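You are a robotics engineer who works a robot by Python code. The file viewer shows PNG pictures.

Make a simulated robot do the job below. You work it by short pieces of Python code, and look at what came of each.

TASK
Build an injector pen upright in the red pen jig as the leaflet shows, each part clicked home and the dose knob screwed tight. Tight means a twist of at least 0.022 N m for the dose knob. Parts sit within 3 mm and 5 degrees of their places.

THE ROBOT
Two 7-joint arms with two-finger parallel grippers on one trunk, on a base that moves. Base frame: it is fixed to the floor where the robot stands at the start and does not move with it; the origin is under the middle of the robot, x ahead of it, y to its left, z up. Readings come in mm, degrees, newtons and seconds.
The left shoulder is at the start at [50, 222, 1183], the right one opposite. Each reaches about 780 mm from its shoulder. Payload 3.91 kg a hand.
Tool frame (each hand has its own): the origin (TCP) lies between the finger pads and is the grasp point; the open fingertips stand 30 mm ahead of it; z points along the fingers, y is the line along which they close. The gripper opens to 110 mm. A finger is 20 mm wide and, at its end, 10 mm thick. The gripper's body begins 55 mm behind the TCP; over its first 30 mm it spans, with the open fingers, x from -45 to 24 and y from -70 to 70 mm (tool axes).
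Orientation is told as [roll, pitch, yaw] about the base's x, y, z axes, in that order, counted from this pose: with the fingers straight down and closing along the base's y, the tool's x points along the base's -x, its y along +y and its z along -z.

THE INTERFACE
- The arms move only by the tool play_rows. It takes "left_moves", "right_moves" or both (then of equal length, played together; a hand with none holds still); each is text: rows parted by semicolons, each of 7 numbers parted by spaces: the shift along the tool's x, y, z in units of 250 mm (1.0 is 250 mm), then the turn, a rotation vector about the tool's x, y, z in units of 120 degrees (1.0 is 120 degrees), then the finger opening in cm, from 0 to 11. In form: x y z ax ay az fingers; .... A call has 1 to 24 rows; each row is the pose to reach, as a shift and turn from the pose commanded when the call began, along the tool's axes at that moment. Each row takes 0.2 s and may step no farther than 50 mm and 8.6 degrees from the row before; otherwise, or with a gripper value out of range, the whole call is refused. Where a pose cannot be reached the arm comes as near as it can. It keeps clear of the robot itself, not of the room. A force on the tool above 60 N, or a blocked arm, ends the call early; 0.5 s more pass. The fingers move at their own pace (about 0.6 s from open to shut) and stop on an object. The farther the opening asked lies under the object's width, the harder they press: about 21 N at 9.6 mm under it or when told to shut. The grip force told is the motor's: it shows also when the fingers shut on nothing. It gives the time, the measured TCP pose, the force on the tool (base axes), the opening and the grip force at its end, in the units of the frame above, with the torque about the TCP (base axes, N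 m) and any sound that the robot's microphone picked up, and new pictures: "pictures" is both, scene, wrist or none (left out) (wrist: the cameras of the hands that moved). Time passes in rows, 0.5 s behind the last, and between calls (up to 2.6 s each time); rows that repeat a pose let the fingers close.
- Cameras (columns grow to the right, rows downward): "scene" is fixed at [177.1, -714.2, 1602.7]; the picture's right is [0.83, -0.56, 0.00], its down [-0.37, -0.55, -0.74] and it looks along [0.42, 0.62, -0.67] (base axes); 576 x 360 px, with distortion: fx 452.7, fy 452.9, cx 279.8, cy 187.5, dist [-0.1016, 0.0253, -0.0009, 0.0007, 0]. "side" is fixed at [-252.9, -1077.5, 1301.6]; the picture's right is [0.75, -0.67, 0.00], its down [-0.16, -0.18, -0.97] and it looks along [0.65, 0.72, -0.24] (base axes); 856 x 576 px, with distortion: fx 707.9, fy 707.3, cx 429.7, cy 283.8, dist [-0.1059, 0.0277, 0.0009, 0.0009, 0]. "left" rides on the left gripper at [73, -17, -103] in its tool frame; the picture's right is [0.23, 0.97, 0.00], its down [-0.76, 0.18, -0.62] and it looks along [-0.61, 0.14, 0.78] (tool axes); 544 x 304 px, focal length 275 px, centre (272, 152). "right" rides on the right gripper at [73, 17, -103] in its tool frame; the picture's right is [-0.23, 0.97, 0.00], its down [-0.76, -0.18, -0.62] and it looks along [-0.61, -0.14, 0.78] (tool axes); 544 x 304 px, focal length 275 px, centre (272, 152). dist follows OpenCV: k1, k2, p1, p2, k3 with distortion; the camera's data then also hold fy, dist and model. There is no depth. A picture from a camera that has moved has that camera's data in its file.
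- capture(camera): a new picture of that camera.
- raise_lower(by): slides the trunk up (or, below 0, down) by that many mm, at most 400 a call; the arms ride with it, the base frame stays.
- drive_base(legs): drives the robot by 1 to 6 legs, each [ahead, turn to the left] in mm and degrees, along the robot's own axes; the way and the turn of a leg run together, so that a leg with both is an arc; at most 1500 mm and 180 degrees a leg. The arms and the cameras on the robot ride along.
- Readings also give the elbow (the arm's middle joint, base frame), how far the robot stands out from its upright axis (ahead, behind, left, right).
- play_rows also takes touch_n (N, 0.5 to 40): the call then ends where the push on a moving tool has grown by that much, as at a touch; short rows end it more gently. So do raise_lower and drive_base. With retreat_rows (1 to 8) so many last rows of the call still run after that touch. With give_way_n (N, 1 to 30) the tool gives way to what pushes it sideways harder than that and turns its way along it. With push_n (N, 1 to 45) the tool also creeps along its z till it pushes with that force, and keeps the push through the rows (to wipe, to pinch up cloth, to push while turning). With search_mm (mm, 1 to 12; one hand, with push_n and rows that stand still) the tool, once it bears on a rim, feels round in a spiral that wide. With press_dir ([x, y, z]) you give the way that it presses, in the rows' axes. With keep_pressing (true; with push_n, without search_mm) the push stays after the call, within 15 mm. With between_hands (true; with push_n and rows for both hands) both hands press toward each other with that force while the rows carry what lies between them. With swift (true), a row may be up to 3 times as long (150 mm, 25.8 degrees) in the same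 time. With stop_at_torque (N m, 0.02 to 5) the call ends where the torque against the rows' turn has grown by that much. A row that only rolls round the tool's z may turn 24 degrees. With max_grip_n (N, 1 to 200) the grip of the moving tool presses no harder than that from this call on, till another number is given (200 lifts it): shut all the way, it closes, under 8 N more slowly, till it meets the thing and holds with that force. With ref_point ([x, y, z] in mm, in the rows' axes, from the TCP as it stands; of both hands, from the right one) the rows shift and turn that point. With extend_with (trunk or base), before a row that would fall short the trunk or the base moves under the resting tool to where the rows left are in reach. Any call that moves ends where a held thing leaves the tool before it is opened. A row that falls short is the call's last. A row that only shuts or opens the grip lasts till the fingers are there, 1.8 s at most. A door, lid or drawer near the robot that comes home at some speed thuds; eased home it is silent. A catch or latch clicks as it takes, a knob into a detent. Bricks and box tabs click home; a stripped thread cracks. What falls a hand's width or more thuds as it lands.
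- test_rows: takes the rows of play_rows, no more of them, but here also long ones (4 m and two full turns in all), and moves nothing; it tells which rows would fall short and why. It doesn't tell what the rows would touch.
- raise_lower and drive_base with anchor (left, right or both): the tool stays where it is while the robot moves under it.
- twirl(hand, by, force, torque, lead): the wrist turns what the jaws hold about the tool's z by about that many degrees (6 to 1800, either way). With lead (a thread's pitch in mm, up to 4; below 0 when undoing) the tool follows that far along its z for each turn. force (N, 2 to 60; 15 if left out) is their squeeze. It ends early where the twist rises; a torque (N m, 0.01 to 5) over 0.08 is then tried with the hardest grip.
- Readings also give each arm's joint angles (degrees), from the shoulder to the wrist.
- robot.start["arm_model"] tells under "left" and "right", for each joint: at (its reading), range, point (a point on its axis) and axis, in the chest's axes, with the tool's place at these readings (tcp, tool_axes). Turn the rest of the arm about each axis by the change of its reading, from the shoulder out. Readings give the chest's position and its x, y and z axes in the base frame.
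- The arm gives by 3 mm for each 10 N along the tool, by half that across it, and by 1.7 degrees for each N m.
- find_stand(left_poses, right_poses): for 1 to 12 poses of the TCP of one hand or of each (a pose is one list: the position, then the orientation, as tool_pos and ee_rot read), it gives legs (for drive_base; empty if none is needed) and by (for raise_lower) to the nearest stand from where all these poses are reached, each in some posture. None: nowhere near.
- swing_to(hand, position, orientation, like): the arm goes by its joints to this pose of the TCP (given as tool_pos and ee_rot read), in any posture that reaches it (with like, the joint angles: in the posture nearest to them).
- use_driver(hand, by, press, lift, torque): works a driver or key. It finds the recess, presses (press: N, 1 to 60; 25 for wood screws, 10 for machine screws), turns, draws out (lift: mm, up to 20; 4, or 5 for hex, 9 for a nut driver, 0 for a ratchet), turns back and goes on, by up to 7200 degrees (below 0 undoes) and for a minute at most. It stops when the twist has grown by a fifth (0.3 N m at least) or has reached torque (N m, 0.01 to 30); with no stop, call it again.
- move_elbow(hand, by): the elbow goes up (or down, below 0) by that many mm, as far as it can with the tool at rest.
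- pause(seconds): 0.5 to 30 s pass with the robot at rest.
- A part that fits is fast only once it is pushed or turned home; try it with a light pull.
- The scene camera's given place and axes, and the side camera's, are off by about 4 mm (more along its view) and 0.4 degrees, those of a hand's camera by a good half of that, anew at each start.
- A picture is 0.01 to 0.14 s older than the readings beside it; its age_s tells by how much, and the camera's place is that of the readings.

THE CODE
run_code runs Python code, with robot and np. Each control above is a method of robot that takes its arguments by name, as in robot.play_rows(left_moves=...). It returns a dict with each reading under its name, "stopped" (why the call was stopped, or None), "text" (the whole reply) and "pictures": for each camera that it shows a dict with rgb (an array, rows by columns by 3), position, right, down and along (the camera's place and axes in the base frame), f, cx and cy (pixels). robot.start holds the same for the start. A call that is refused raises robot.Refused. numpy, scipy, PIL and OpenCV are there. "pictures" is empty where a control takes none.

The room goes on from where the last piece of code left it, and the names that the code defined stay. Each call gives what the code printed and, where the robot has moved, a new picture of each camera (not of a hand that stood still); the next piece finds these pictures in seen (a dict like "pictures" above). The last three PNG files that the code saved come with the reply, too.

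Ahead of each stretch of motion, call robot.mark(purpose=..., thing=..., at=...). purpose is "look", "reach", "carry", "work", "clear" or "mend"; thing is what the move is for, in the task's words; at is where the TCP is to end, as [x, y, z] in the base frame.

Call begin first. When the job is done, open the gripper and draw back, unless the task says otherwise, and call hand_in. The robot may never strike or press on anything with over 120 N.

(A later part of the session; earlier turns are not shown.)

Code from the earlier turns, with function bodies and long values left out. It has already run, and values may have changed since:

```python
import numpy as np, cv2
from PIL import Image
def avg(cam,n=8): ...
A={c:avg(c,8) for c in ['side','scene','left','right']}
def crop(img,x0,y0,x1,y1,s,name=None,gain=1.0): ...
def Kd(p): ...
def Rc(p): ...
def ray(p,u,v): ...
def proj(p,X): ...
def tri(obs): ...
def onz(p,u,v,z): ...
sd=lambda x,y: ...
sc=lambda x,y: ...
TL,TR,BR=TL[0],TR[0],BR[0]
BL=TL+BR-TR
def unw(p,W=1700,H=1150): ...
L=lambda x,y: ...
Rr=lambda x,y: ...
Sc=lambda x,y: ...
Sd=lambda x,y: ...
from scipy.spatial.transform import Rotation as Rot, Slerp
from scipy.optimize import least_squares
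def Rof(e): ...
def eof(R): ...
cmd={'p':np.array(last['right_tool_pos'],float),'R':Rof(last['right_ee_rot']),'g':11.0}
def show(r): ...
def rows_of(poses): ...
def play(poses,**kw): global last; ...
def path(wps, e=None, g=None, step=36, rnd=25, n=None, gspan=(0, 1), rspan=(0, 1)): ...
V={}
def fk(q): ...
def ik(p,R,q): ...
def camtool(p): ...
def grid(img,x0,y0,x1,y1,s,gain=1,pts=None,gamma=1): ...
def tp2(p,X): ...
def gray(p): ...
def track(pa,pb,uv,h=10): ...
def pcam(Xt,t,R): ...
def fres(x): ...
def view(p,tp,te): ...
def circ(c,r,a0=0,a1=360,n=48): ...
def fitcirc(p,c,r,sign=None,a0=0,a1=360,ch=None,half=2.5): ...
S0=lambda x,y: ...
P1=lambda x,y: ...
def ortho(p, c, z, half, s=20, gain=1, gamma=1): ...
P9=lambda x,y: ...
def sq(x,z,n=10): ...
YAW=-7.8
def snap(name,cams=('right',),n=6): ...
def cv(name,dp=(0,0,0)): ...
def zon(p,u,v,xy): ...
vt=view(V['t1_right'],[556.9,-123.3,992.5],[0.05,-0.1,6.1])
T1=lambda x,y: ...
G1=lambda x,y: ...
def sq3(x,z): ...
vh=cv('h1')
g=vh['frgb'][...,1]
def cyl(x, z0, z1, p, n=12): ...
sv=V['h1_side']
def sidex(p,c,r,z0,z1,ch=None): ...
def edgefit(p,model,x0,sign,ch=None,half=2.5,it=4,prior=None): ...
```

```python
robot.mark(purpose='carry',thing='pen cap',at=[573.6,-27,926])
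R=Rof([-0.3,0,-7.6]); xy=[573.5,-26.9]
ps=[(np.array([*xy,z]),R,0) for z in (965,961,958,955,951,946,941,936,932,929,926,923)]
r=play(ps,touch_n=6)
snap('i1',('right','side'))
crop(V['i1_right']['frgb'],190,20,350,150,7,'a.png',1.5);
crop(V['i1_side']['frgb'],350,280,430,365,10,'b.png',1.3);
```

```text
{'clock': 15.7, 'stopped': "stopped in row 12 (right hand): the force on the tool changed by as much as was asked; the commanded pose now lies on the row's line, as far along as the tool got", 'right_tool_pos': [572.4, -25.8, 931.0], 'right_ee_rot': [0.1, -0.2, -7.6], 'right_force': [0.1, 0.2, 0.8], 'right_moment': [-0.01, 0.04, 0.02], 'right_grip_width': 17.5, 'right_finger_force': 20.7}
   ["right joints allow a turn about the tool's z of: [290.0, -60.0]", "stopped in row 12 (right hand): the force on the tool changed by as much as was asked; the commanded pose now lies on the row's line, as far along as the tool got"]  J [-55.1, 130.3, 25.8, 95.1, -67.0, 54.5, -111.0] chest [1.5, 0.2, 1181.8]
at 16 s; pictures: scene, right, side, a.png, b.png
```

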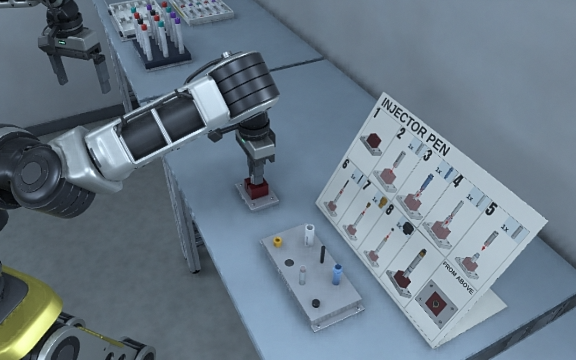

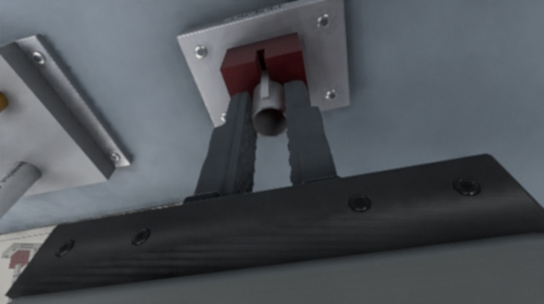

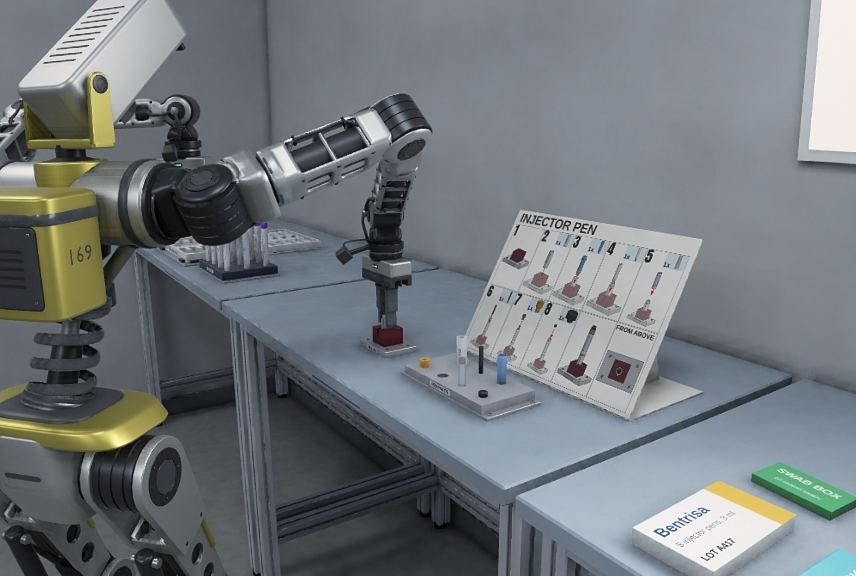

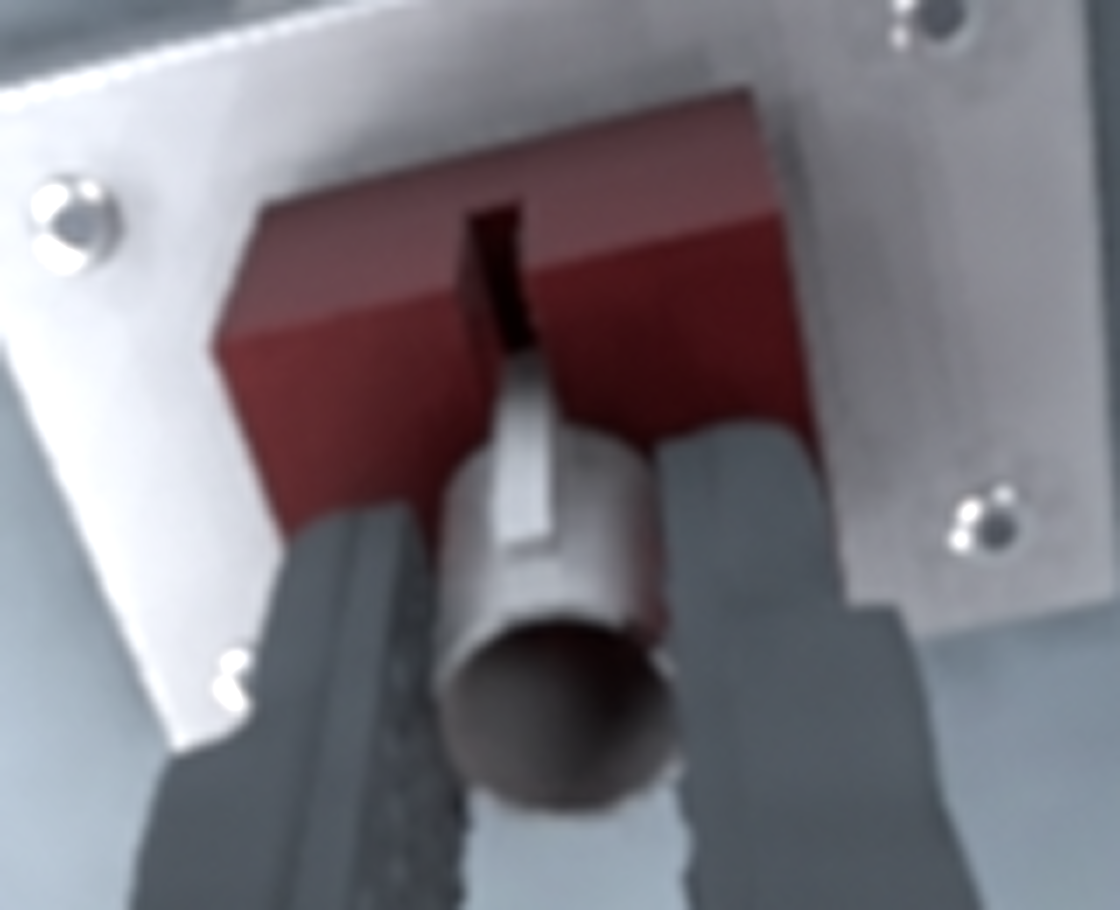

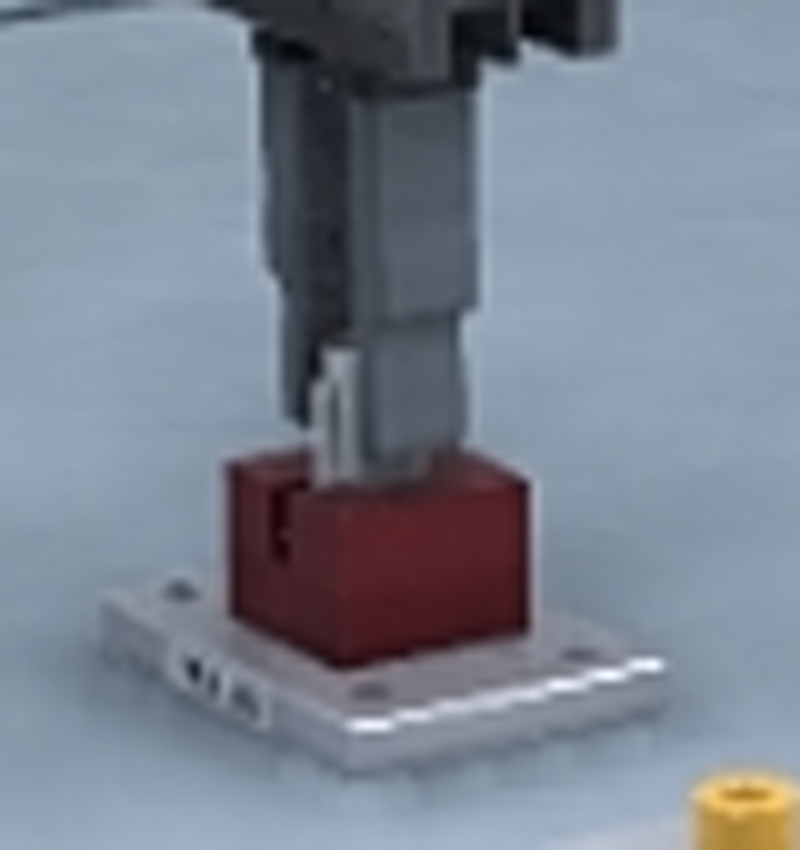

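```python
def jigfit(name,x0,z=890.5,verbose=True):
    # tool position relative to the jig (taken as fixed at JIG), from the block's top edges
    p=V[name+'_right']; g=p['frgb'][...,1]; v=view(p,x0,[0,0,YAW])
    def m(x):
        P,Q=sq3([x[0],x[1],x[2],22.0],x[3]); 
        uv=proj(v,P); return P[keep],Q[keep]
    P,Q=sq3([JIG[0],JIG[1],-7.6,22.0],z); uv=proj(v,P); keep=(uv[:,1]<76)&(uv[:,1]>3)|((uv[:,0]<235)&(uv[:,1]<90)&(uv[:,1]>3))
    x,e,E=edgefit(v,m,[JIG[0],JIG[1],-7.6,z],None,g,half=3,it=5)
    tp=np.array(x0)-[x[0]-JIG[0],x[1]-JIG[1],x[3]-z]
    if verbose: print(name,'tool rel. jig',tp.round(2),'yaw',round(x[2],2),'rms',round(e,2),len(E))
    return tp
JIG=np.array([573.2,-27.0])
jigfit('h1',[573.6,-24,968]); jigfit('i1',[573.4,-26.9,930])
robot.mark(purpose='work',thing='pen cap',at=[573.4,-26.9,927])
r=play([(cmd['p'],cmd['R'],0)]*6,push_n=16); print(r['text'])
snap('p1'); jigfit('p1',[573.4,-26.9,929]);
```

```text
h1 tool rel. jig [573.64 -24.03 967.97] yaw -7.49 rms 0.07 35
i1 tool rel. jig [572.9  -26.47 929.48] yaw -7.97 rms 0.1 27
{'clock': 17.0, 'stopped': None, 'right_tool_pos': [572.6, -25.8, 930.7], 'right_ee_rot': [0.1, -0.3, -7.6], 'right_force': [-1.0, -3.2, 14.9], 'right_moment': [-0.1, 0.05, 0.01], 'right_grip_width': 17.5, 'right_finger_force': 20.7}
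   ["right joints allow a turn about the tool's z of: [290.0, -60.0]"]  J [-55.4, 130.5, 25.9, 94.8, -67.0, 54.4, -111.1] chest [-1.4, -0.2, 1181.7]
clock: 17.0
left_tool_pos: [304.1, 263.8, 1126.0]
left_ee_rot: [-0.2, 0.1, 36.3]
left_force: [-0.1, -0.1, 0.4]
left_mean force: [-0.07, 0.07, -0.06]
left_moment: [0.01, 0.01, -0.03]
left_grip_width: 110.2
left_finger_force: 0.0
left_joint angles: [114.4, 20.4, -94.5, 96.1, -66.8, 91.6, -104.7]
left_elbow: [70.9, 430.9, 1299.2]
right_tool_pos: [572.6, -25.8, 930.7]
right_ee_rot: [0.1, -0.3, -7.6]
right_force: [-1.0, -3.2, 14.9]
right_mean force: [-1.76, -2.88, 14.36]
right_moment: [-0.1, 0.05, 0.01]
right_grip_width: 17.5
right_finger_force: 20.7
right_joint angles: [-55.4, 130.5, 25.9, 94.8, -67.0, 54.4, -111.1]
right_elbow: [441.6, -225.4, 1282.8]
right joints allow a turn about the tool's z of: [290.0, -60.0]
trunk travel left (down, up): [-424.0, 58.0]
robot x, y, heading: [1.3, 1.9, 35.8]
stands out: [504.0, 293.0, 364.0, 514.0]
chest position: [-1.4, -0.2, 1181.7]
chest axes: [[0.8086, 0.5883, 0.0014], [-0.5883, 0.8086, -0.0006], [-0.0015, -0.0003, 1.0]]
p1 tool rel. jig [573.15 -26.46 929.24] yaw -7.89 rms 0.08 27
at 17 s; pictures: scene, side
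```

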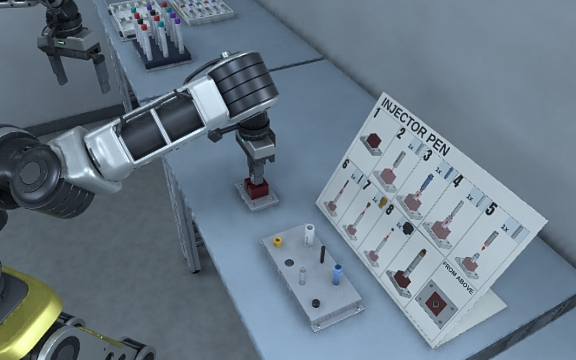

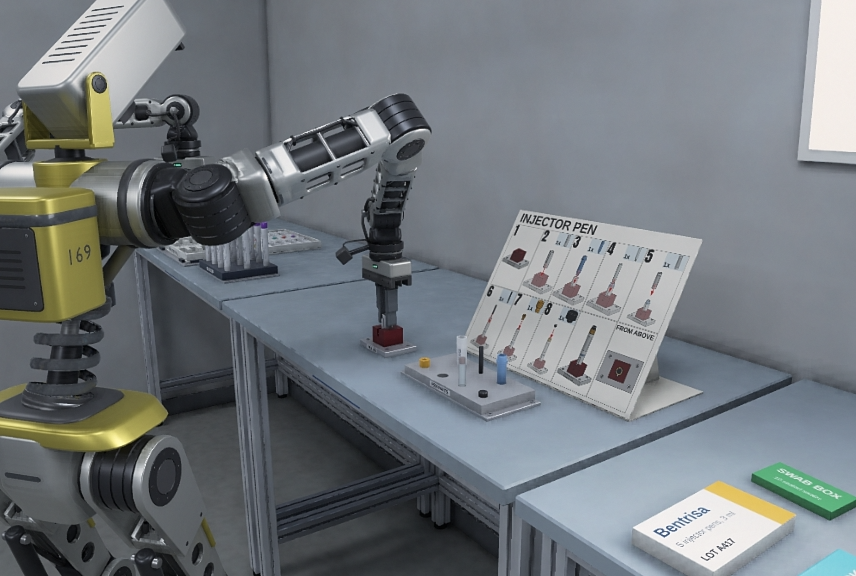

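```python
robot.mark(purpose='work',thing='pen cap',at=[573.4,-26.9,927])
r=play([(cmd['p'],cmd['R'],0)]*6,push_n=27); print([k for k in r if not k.startswith(('left','right'))])
snap('p1b'); jigfit('p1b',[573.4,-26.9,929]);
Image.fromarray(np.hstack([crop(V[k+'_right']['frgb'],220,20,320,150,7,None,1.5) for k in ('i1','p1b')])).save('a.png')
```

```text
{'clock': 18.5, 'stopped': None, 'right_tool_pos': [573.0, -25.1, 924.3], 'right_ee_rot': [-0.1, -0.5, -7.7], 'right_force': [-2.1, -8.2, 27.2], 'right_moment': [-0.19, 0.09, -0.01], 'right_grip_width': 17.5, 'right_finger_force': 21.3}
   ["right joints allow a turn about the tool's z of: [290.0, -60.0]"]  J [-56.7, 130.9, 25.9, 94.2, -67.2, 53.5, -111.0] chest [-4.1, 0.4, 1182.2]
['stopped', 'text', 'clock', 'trunk travel left (down, up)', 'robot x, y, heading', 'stands out', 'chest position', 'chest axes', 'pictures']
p1b tool rel. jig [573.45 -26.62 929.  ] yaw -8.19 rms 0.07 6
at 19 s; pictures: scene, right, side, a.png
```

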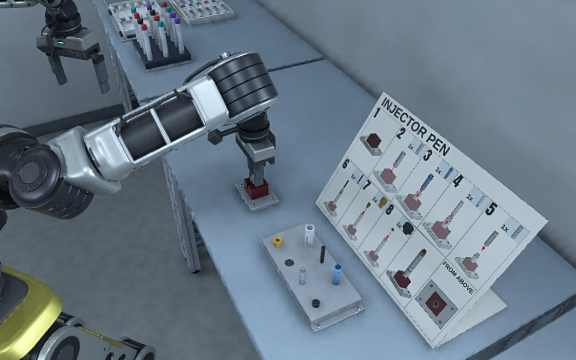

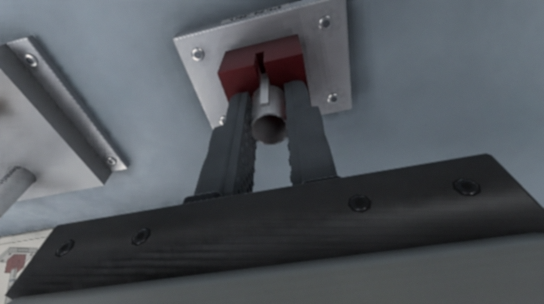

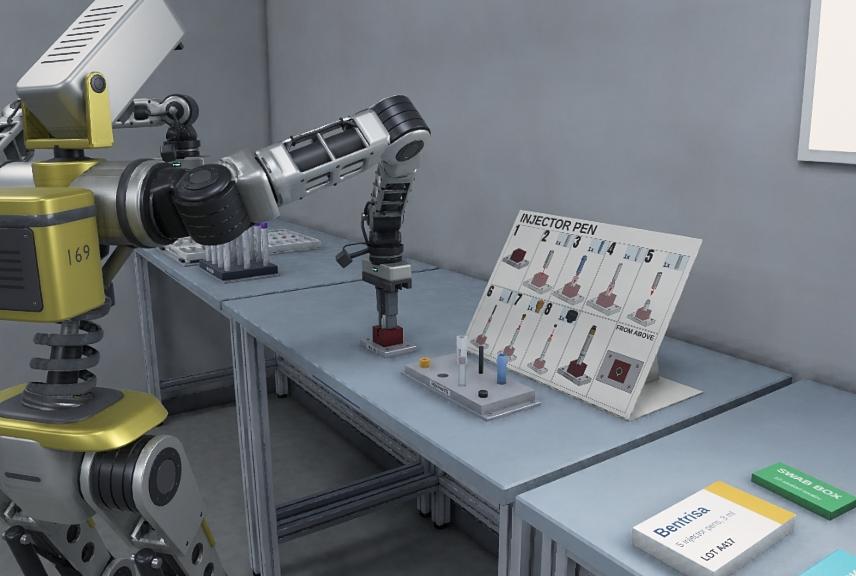

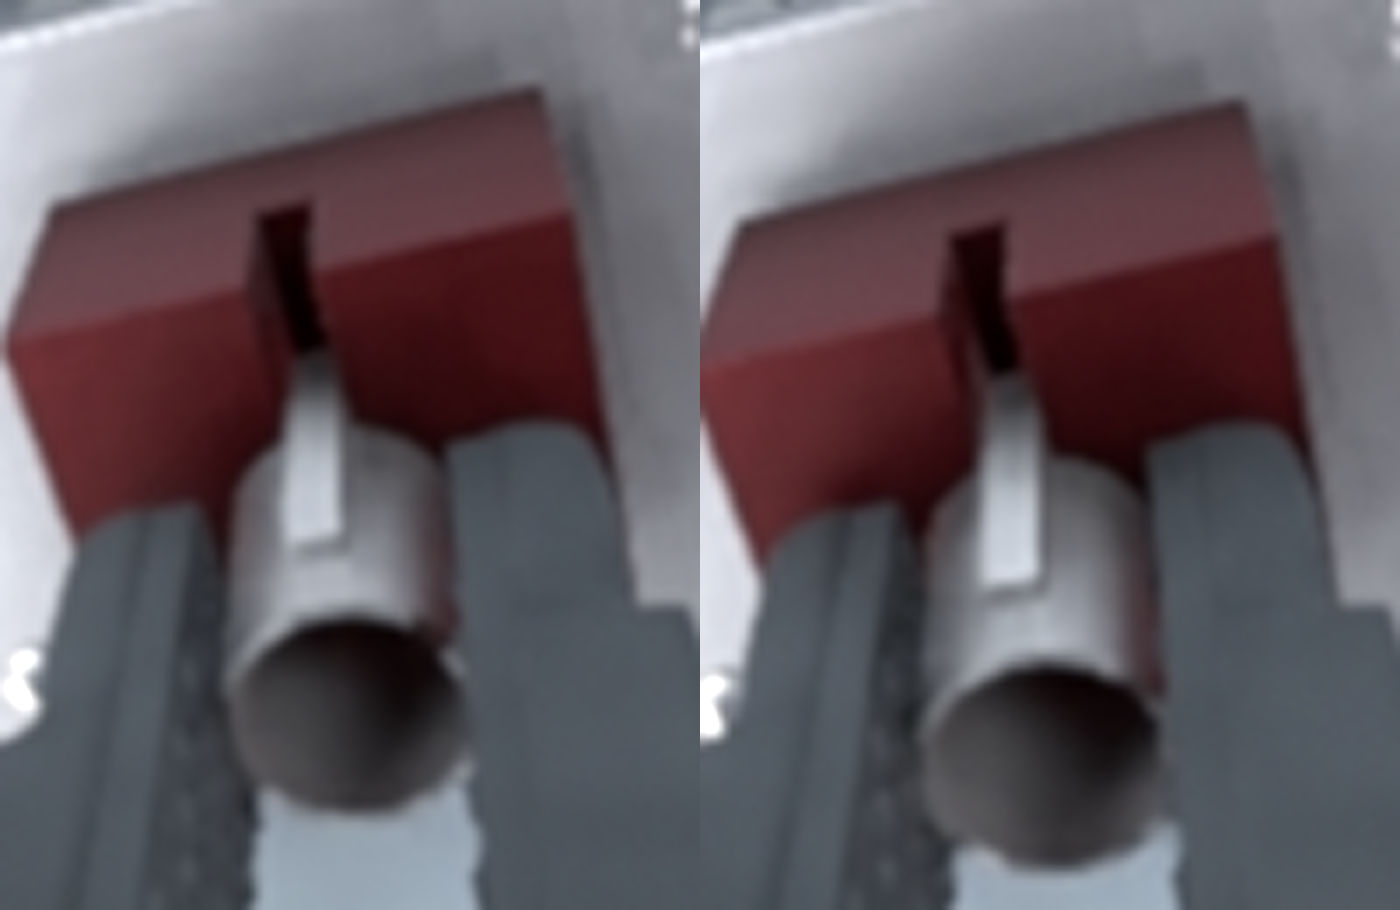

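```python
def seg(a,b,n=10,t0=.12,t1=.88):
    a,b=np.array(a,float),np.array(b,float);t=np.linspace(t0,t1,n)[:,None];return a+t*(b-a),a+(t+.002)*(b-a)
def block(x,edges):
    R=Rot.from_euler('z',-7.7,degrees=True).as_matrix();o=np.array([x[0],x[1],0]);C=lambda sx,sy,top:R@[sx*22,sy*22,x[2]-(0 if top else x[3])]+o
    S=[seg(C(*a),C(*b)) for a,b in edges];return np.vstack([s[0] for s in S]),np.vstack([s[1] for s in S])
E1=[((-1,1,1),(1,1,1)),((1,1,1),(1,-1,1)),((-1,1,0),(-1,-1,0)),((-1,-1,0),(1,-1,0)),((-1,1,0),(-1,1,1)),((1,-1,0),(1,-1,1))]
p=V['pre1_side']
for nm,ch in [('g',p['frgb'][...,1]),('r-g',p['frgb'][...,0]-p['frgb'][...,1])]:
    x,e,E=edgefit(p,lambda x:block(x,E1),[575.5,-25.2,890,31],None,ch,half=1.5,prior=lambda x:[(x[0]-575.5)*.3]);print('side',nm,x.round(2),round(e,2))
E2=[((-1,1,0),(-1,-1,0)),((-1,1,1),(-1,-1,1)),((-1,1,1),(0,1,1)),((-1,-1,1),(0,-1,1))]
for nm,tp in [('h1',[573.64,-24.03,967.97]),('i1',[572.9,-26.47,929.48])]:
    v=view(V[nm+'_right'],tp,[0,0,YAW]); x,e,E=edgefit(v,lambda x:block(x,E2),[573.2,-27,890.5,31],None,v['frgb'][...,1],half=1.5);print(nm,x.round(2),round(e,2))
E3=E2[:2]+[((-1,1,1),(1,1,1)),((1,-1,1),(1,1,1)),((-1,-1,0),(1,-1,0))]
x,e,E=edgefit(vt,lambda x:block(x,E3),[573.8,-24.4,889,31],None,vt['frgb'][...,1],half=1.5);print('t1',x.round(2),round(e,2))
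# cap: rim height in the hand, from its circle with known centre
for nm,tp in [('g1',[511.1,-252.6,925]),('i1',[572.9,-26.47,929.48])]:
    v=view(V[nm+'_right'],tp,[0,0,YAW])
    x,e,E=edgefit(v,lambda x:circ([tp[0],tp[1]+x[0],x[1]],9.5,-45,45),[0,tp[2]-12],None,half=2);print(nm,'rim below TCP',(tp[2]-x[1]).round(2),x[0].round(2),round(e,2))
x,e,E=edgefit(vh,lambda x:circ([573.6,-24.6+x[0],x[1]],9.5,110,250),[0,900],None,half=2);print('bottom below TCP',(968-x[1]).round(2),round(e,2))
r=robot.pause(seconds=.5); last=r; show(r)
```

```text
side g [576.22 -24.93 889.19  31.69] 0.15
side r-g [576.22 -24.61 889.11  31.09] 0.15
h1 [573.2  -27.06 890.4   32.84] 0.22
i1 [573.25 -26.95 890.48  33.03] 0.1
t1 [573.7  -24.37 889.09  33.95] 0.24
g1 rim below TCP 12.95 0.64 0.66
i1 rim below TCP 13.47 -0.31 0.26
bottom below TCP 68.82 0.11
{'clock': 19.0, 'stopped': None, 'right_tool_pos': [573.0, -25.1, 924.2], 'right_ee_rot': [-0.1, -0.5, -7.7], 'right_force': [-2.8, -7.6, 27.2], 'right_moment': [-0.24, 0.1, 0.0], 'right_grip_width': 17.5, 'right_finger_force': 21.1}
   []  J [-56.7, 130.9, 25.9, 94.2, -67.2, 53.5, -111.0] chest [-4.1, 0.4, 1182.1]
at 19 s; pictures: scene, side
```

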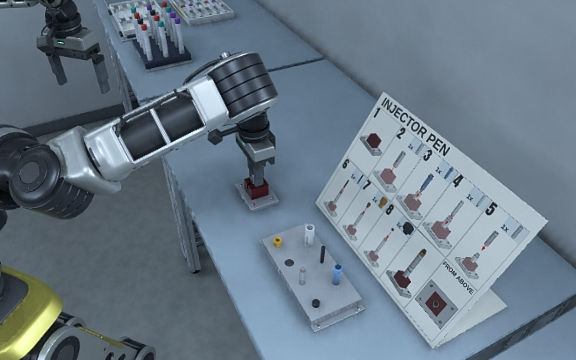

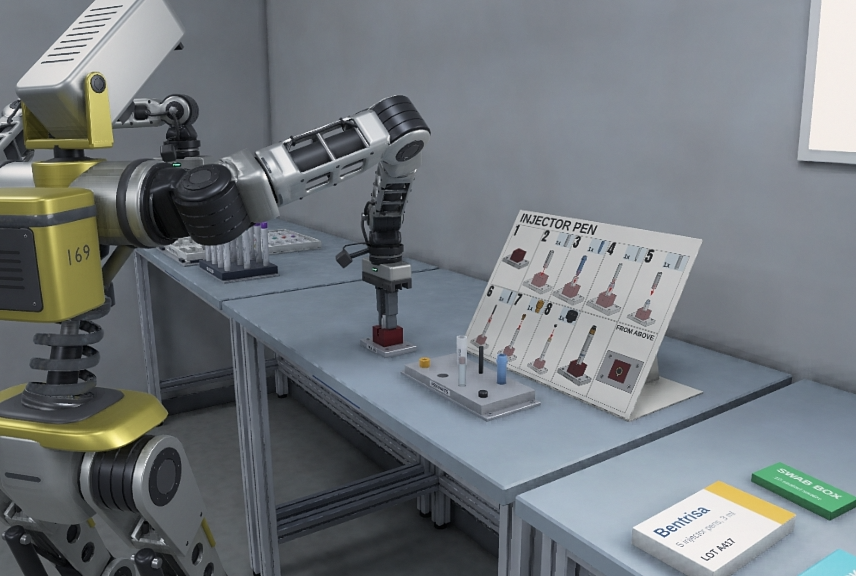

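```python
tp=jigfit('p1b',[573.4,-26.4,923.5])
v=view(V['p1b_right'],tp,[0,0,YAW])
x,e,E=edgefit(v,lambda x:circ([tp[0],tp[1]+x[0],x[1]],9.5,-45,45),[0,916],None,half=2);print('rim z',x.round(2),round(e,2))
snap('p1b',('side',))
crop(V['p1b_side']['frgb'],360,295,420,355,16,'a.png',1.5);
v=view(V['l1_right'],[511.1,-252.6,992],[0,0,YAW])
def leaf(p,a0,a1,b0,b1,s=8):
    Wd,Hd=433.4,305.8;a,b=np.meshgrid(np.arange(a0*Wd,a1*Wd,1/s)/Wd,np.arange(b0*Hd,b1*Hd,1/s)/Hd)
    X=TL+a[...,None]*(TR-TL)+b[...,None]*(BL-TL); uv=proj(p,X.reshape(-1,3)).reshape(*a.shape,2).astype(np.float32)
    return np.clip(cv2.remap(p['frgb'],uv[...,0],uv[...,1],cv2.INTER_CUBIC)*1.5,0,255).astype(np.uint8)
Image.fromarray(leaf(vt,.2,.8,.62,1.02,6.5)).save('b.png')
```

```text
p1b tool rel. jig [573.42 -26.56 922.87] yaw -7.59 rms 0.13 25
rim z [1.5000e-01 9.1653e+02] 0.47
at 19 s; pictures: a.png, b.png
```

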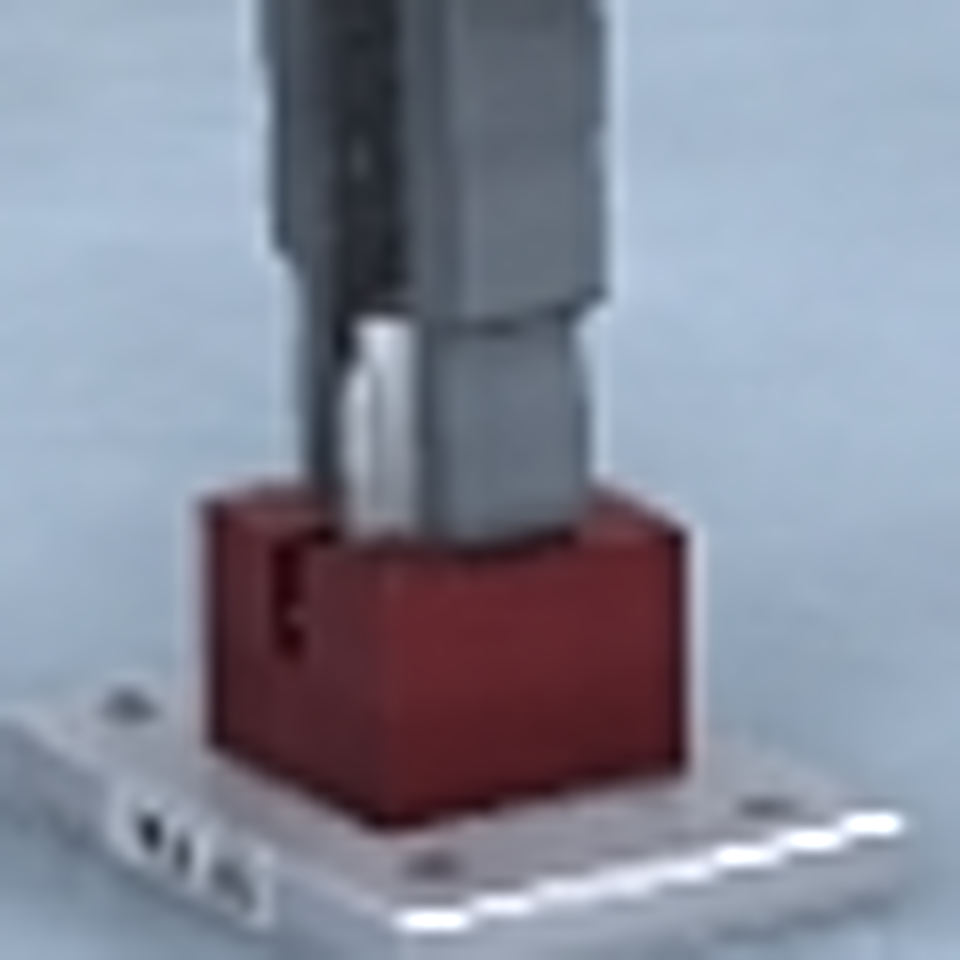

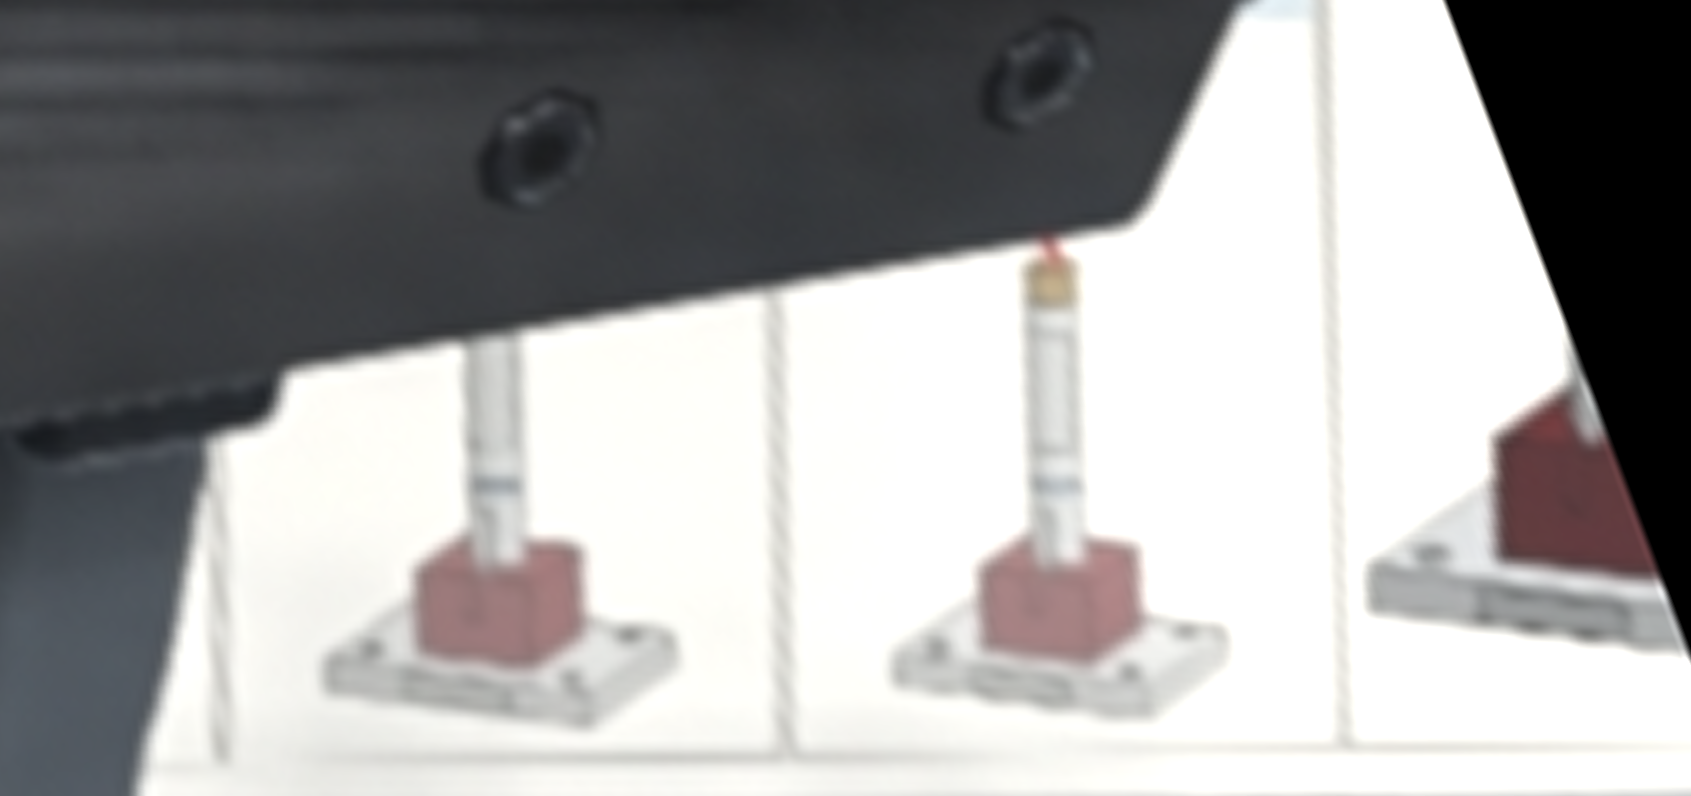

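```python
robot.mark(purpose='work',thing='pen cap',at=[573.4,-26.6,924])
cmd.update(p=np.array([573.3,-26.6,914.7]),R=Rof([0,0,-7.7]))
ps=[(cmd['p']+[0,0,d],cmd['R'],0) for d in (4,8,10)]
r=play(ps)
snap('u1'); tp=jigfit('u1',[573.3,-26.6,924])
v=view(V['u1_right'],tp,[0,0,YAW])
x,e,E=edgefit(v,lambda x:circ([tp[0],tp[1]+x[0],x[1]],9.5,-45,45),[0,917],None,half=2);print('rim z',x.round(2),round(e,2))
```

```text
{'clock': 19.8, 'stopped': None, 'right_tool_pos': [573.2, -25.2, 924.4], 'right_ee_rot': [0.1, -0.3, -7.5], 'right_force': [-0.9, -1.8, 5.7], 'right_moment': [-0.07, -0.02, 0.01], 'right_grip_width': 17.5, 'right_finger_force': 20.7}
   ["right joints allow a turn about the tool's z of: [290.0, -60.0]"]  J [-56.1, 130.6, 25.7, 94.7, -67.2, 53.6, -111.0] chest [-0.5, -1.2, 1182.1]
u1 tool rel. jig [573.56 -26.6  923.05] yaw -7.73 rms 0.13 25
rim z [-4.3000e-01  9.1653e+02] 0.73
at 20 s; pictures: scene, side
```

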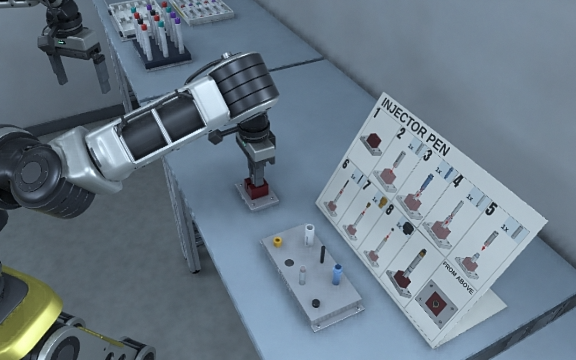

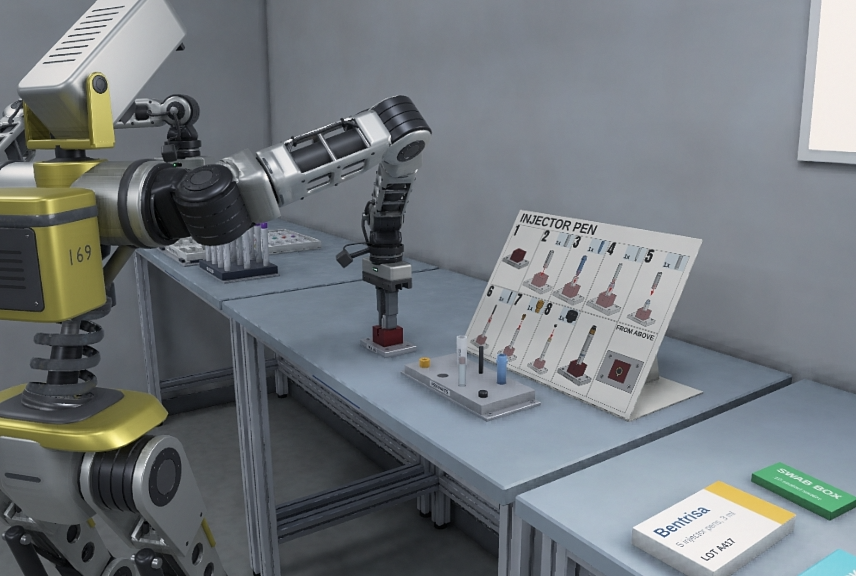

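```python
cmd.update(p=np.array([573.3,-26.6,920.4]))
r=play([(cmd['p']+[0,0,d],cmd['R'],0) for d in (3,4.3)])
snap('u1'); tp=jigfit('u1',[573.3,-26.6,924])
v=view(V['u1_right'],tp,[0,0,YAW])
x,e,E=edgefit(v,lambda x:circ([tp[0],tp[1]+x[0],x[1]],9.5,-45,45),[0,917],None,half=2);print('rim z',x.round(2),round(e,2))
```

```text
{'clock': 20.6, 'stopped': None, 'right_tool_pos': [574.1, -27.0, 926.9], 'right_ee_rot': [0.0, -0.1, -7.4], 'right_force': [0.2, 0.3, -0.5], 'right_moment': [-0.01, -0.01, -0.01], 'right_grip_width': 17.5, 'right_finger_force': 21.0}
   ["right joints allow a turn about the tool's z of: [290.0, -60.0]"]  J [-55.8, 130.5, 25.7, 94.8, -67.0, 53.8, -111.1] chest [-0.7, -0.1, 1182.4]
u1 tool rel. jig [573.57 -26.7  924.42] yaw -7.86 rms 0.09 25
rim z [2.6000e-01 9.1808e+02] 0.41
at 21 s; pictures: scene, side
```

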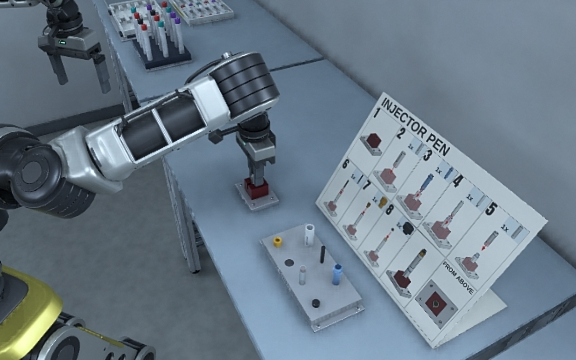

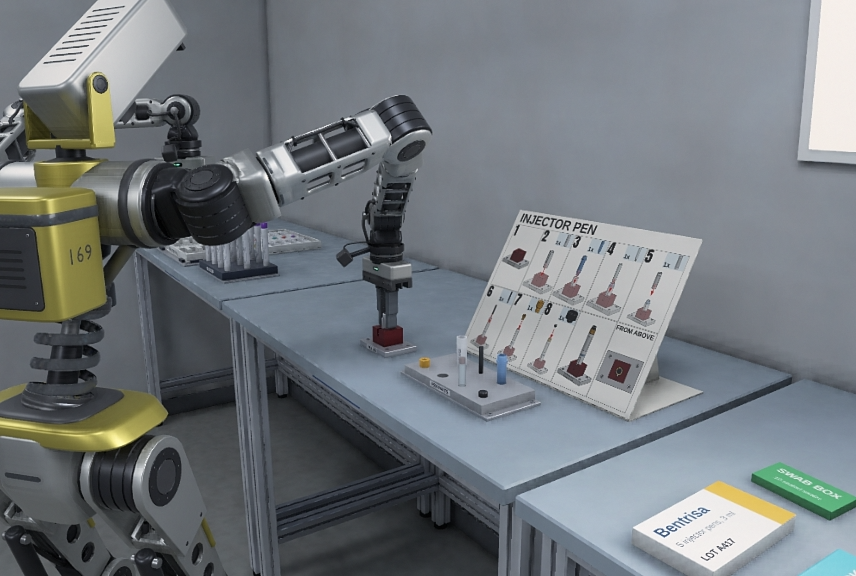

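```python
sv=avg('side',10); sc_=avg('scene',10)
def elev(p,c,z0,z1,hw=16,s=12,gain=1.3):
    d=np.array(c[:2])-p['position'][:2];nn=np.array([d[1],-d[0]])/np.linalg.norm(d)
    a,z=np.meshgrid(np.arange(-hw,hw,1/s),np.arange(z1,z0,-1/s))
    X=np.c_[c[0]+a.ravel()*nn[0],c[1]+a.ravel()*nn[1],z.ravel()];uv=proj(p,X).reshape(*a.shape,2).astype(np.float32)
    im=np.clip(cv2.remap(p['frgb'],uv[...,0],uv[...,1],cv2.INTER_CUBIC)*gain,0,255).astype(np.uint8).copy()
    for zz in range(int(np.ceil(z0/5)*5),int(z1),5):
        y=int((z1-zz)*s);cv2.line(im,(0,y),(14 if zz%10 else 24,y),(255,0,0),1)
        if zz%10==0: cv2.putText(im,str(zz),(0,y-3),0,.45,(255,0,0),1)
    return im
PT={'cap':(511,-252.4),'blue':(559.5,-341.8),'cart':(503.6,-306.8),'barrel':(574.3,-232.8),'rod':(566.8,-287.3),'knob':(518.3,-197.8),'btn':(496,-361.2)}
Image.fromarray(np.hstack([elev(sv,PT[k],860,930,14,10) for k in ['blue','cart','barrel','rod','knob','btn']])).save('a.png')
Image.fromarray(np.hstack([crop(A['side']['frgb'],x0,y0,x0+30,y0+45,14,None,1.3) for x0,y0 in [(585,235),(625,242),(665,248)]])).save('b.png')
```

```text
at 21 s; pictures: a.png, b.png
```

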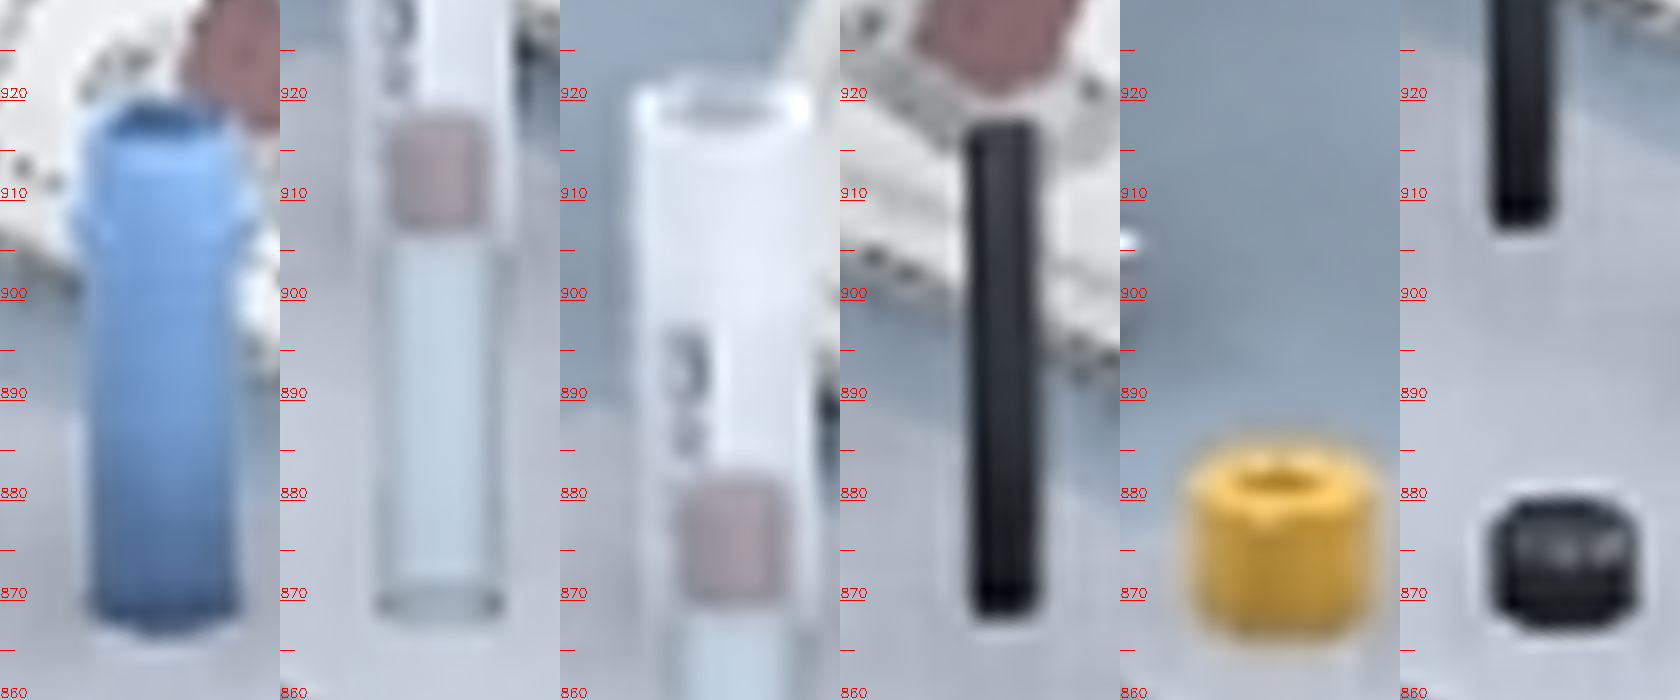

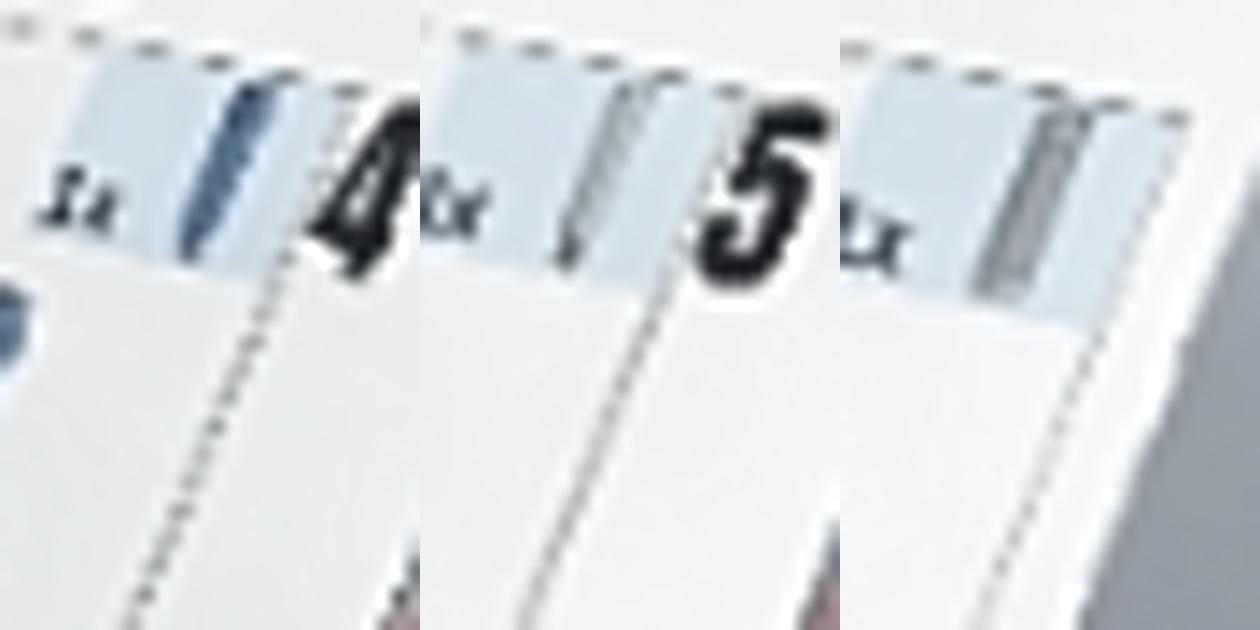

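```python
cmd.update(p=np.array([573.4,-26.7,924.5]))
robot.mark(purpose='clear',thing='pen cap',at=[573.4,-26.7,975])
r=play([(np.array([573.4,-26.7,923.2]),cmd['R'],0),(np.array([573.4,-26.7,923.2]),cmd['R'],3.0)])
robot.mark(purpose='reach',thing='blue cartridge holder',at=[559.5,-341.8,962])
r=play(path([[573.4,-26.7,985],[559.5,-341.8,985],[559.5,-341.8,962]],e=[0,0,YAW],rnd=30,step=44))
snap('pre2',('right','side'))
crop(V['pre2_right']['frgb'],190,20,350,150,9,'a.png',1.3);
```

```text
{'clock': 21.3, 'stopped': None, 'right_tool_pos': [574.8, -25.3, 925.0], 'right_ee_rot': [0.0, -0.1, -7.5], 'right_force': [0.3, -0.3, 0.1], 'right_moment': [-0.01, -0.02, 0.03], 'right_grip_width': 29.6, 'right_finger_force': 0.0}
   ["right joints allow a turn about the tool's z of: [290.0, -60.0]"]  J [-56.0, 130.5, 25.7, 94.8, -67.1, 53.7, -111.1] chest [-0.8, -0.1, 1182.5]
{'clock': 24.6, 'stopped': None, 'right_tool_pos': [559.2, -342.3, 964.6], 'right_ee_rot': [0.1, -0.1, -7.5], 'right_force': [-0.4, 0.2, -0.7], 'right_moment': [0.02, -0.01, -0.01], 'right_grip_width': 29.6, 'right_finger_force': 0.0}
   ["right joints allow a turn about the tool's z of: [360.0, -10.0]"]  J [22.6, 114.5, -55.6, 92.5, -65.4, 60.4, -156.8] chest [0.4, 0.8, 1183.8]
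at 25 s; pictures: scene, right, side, a.png
```

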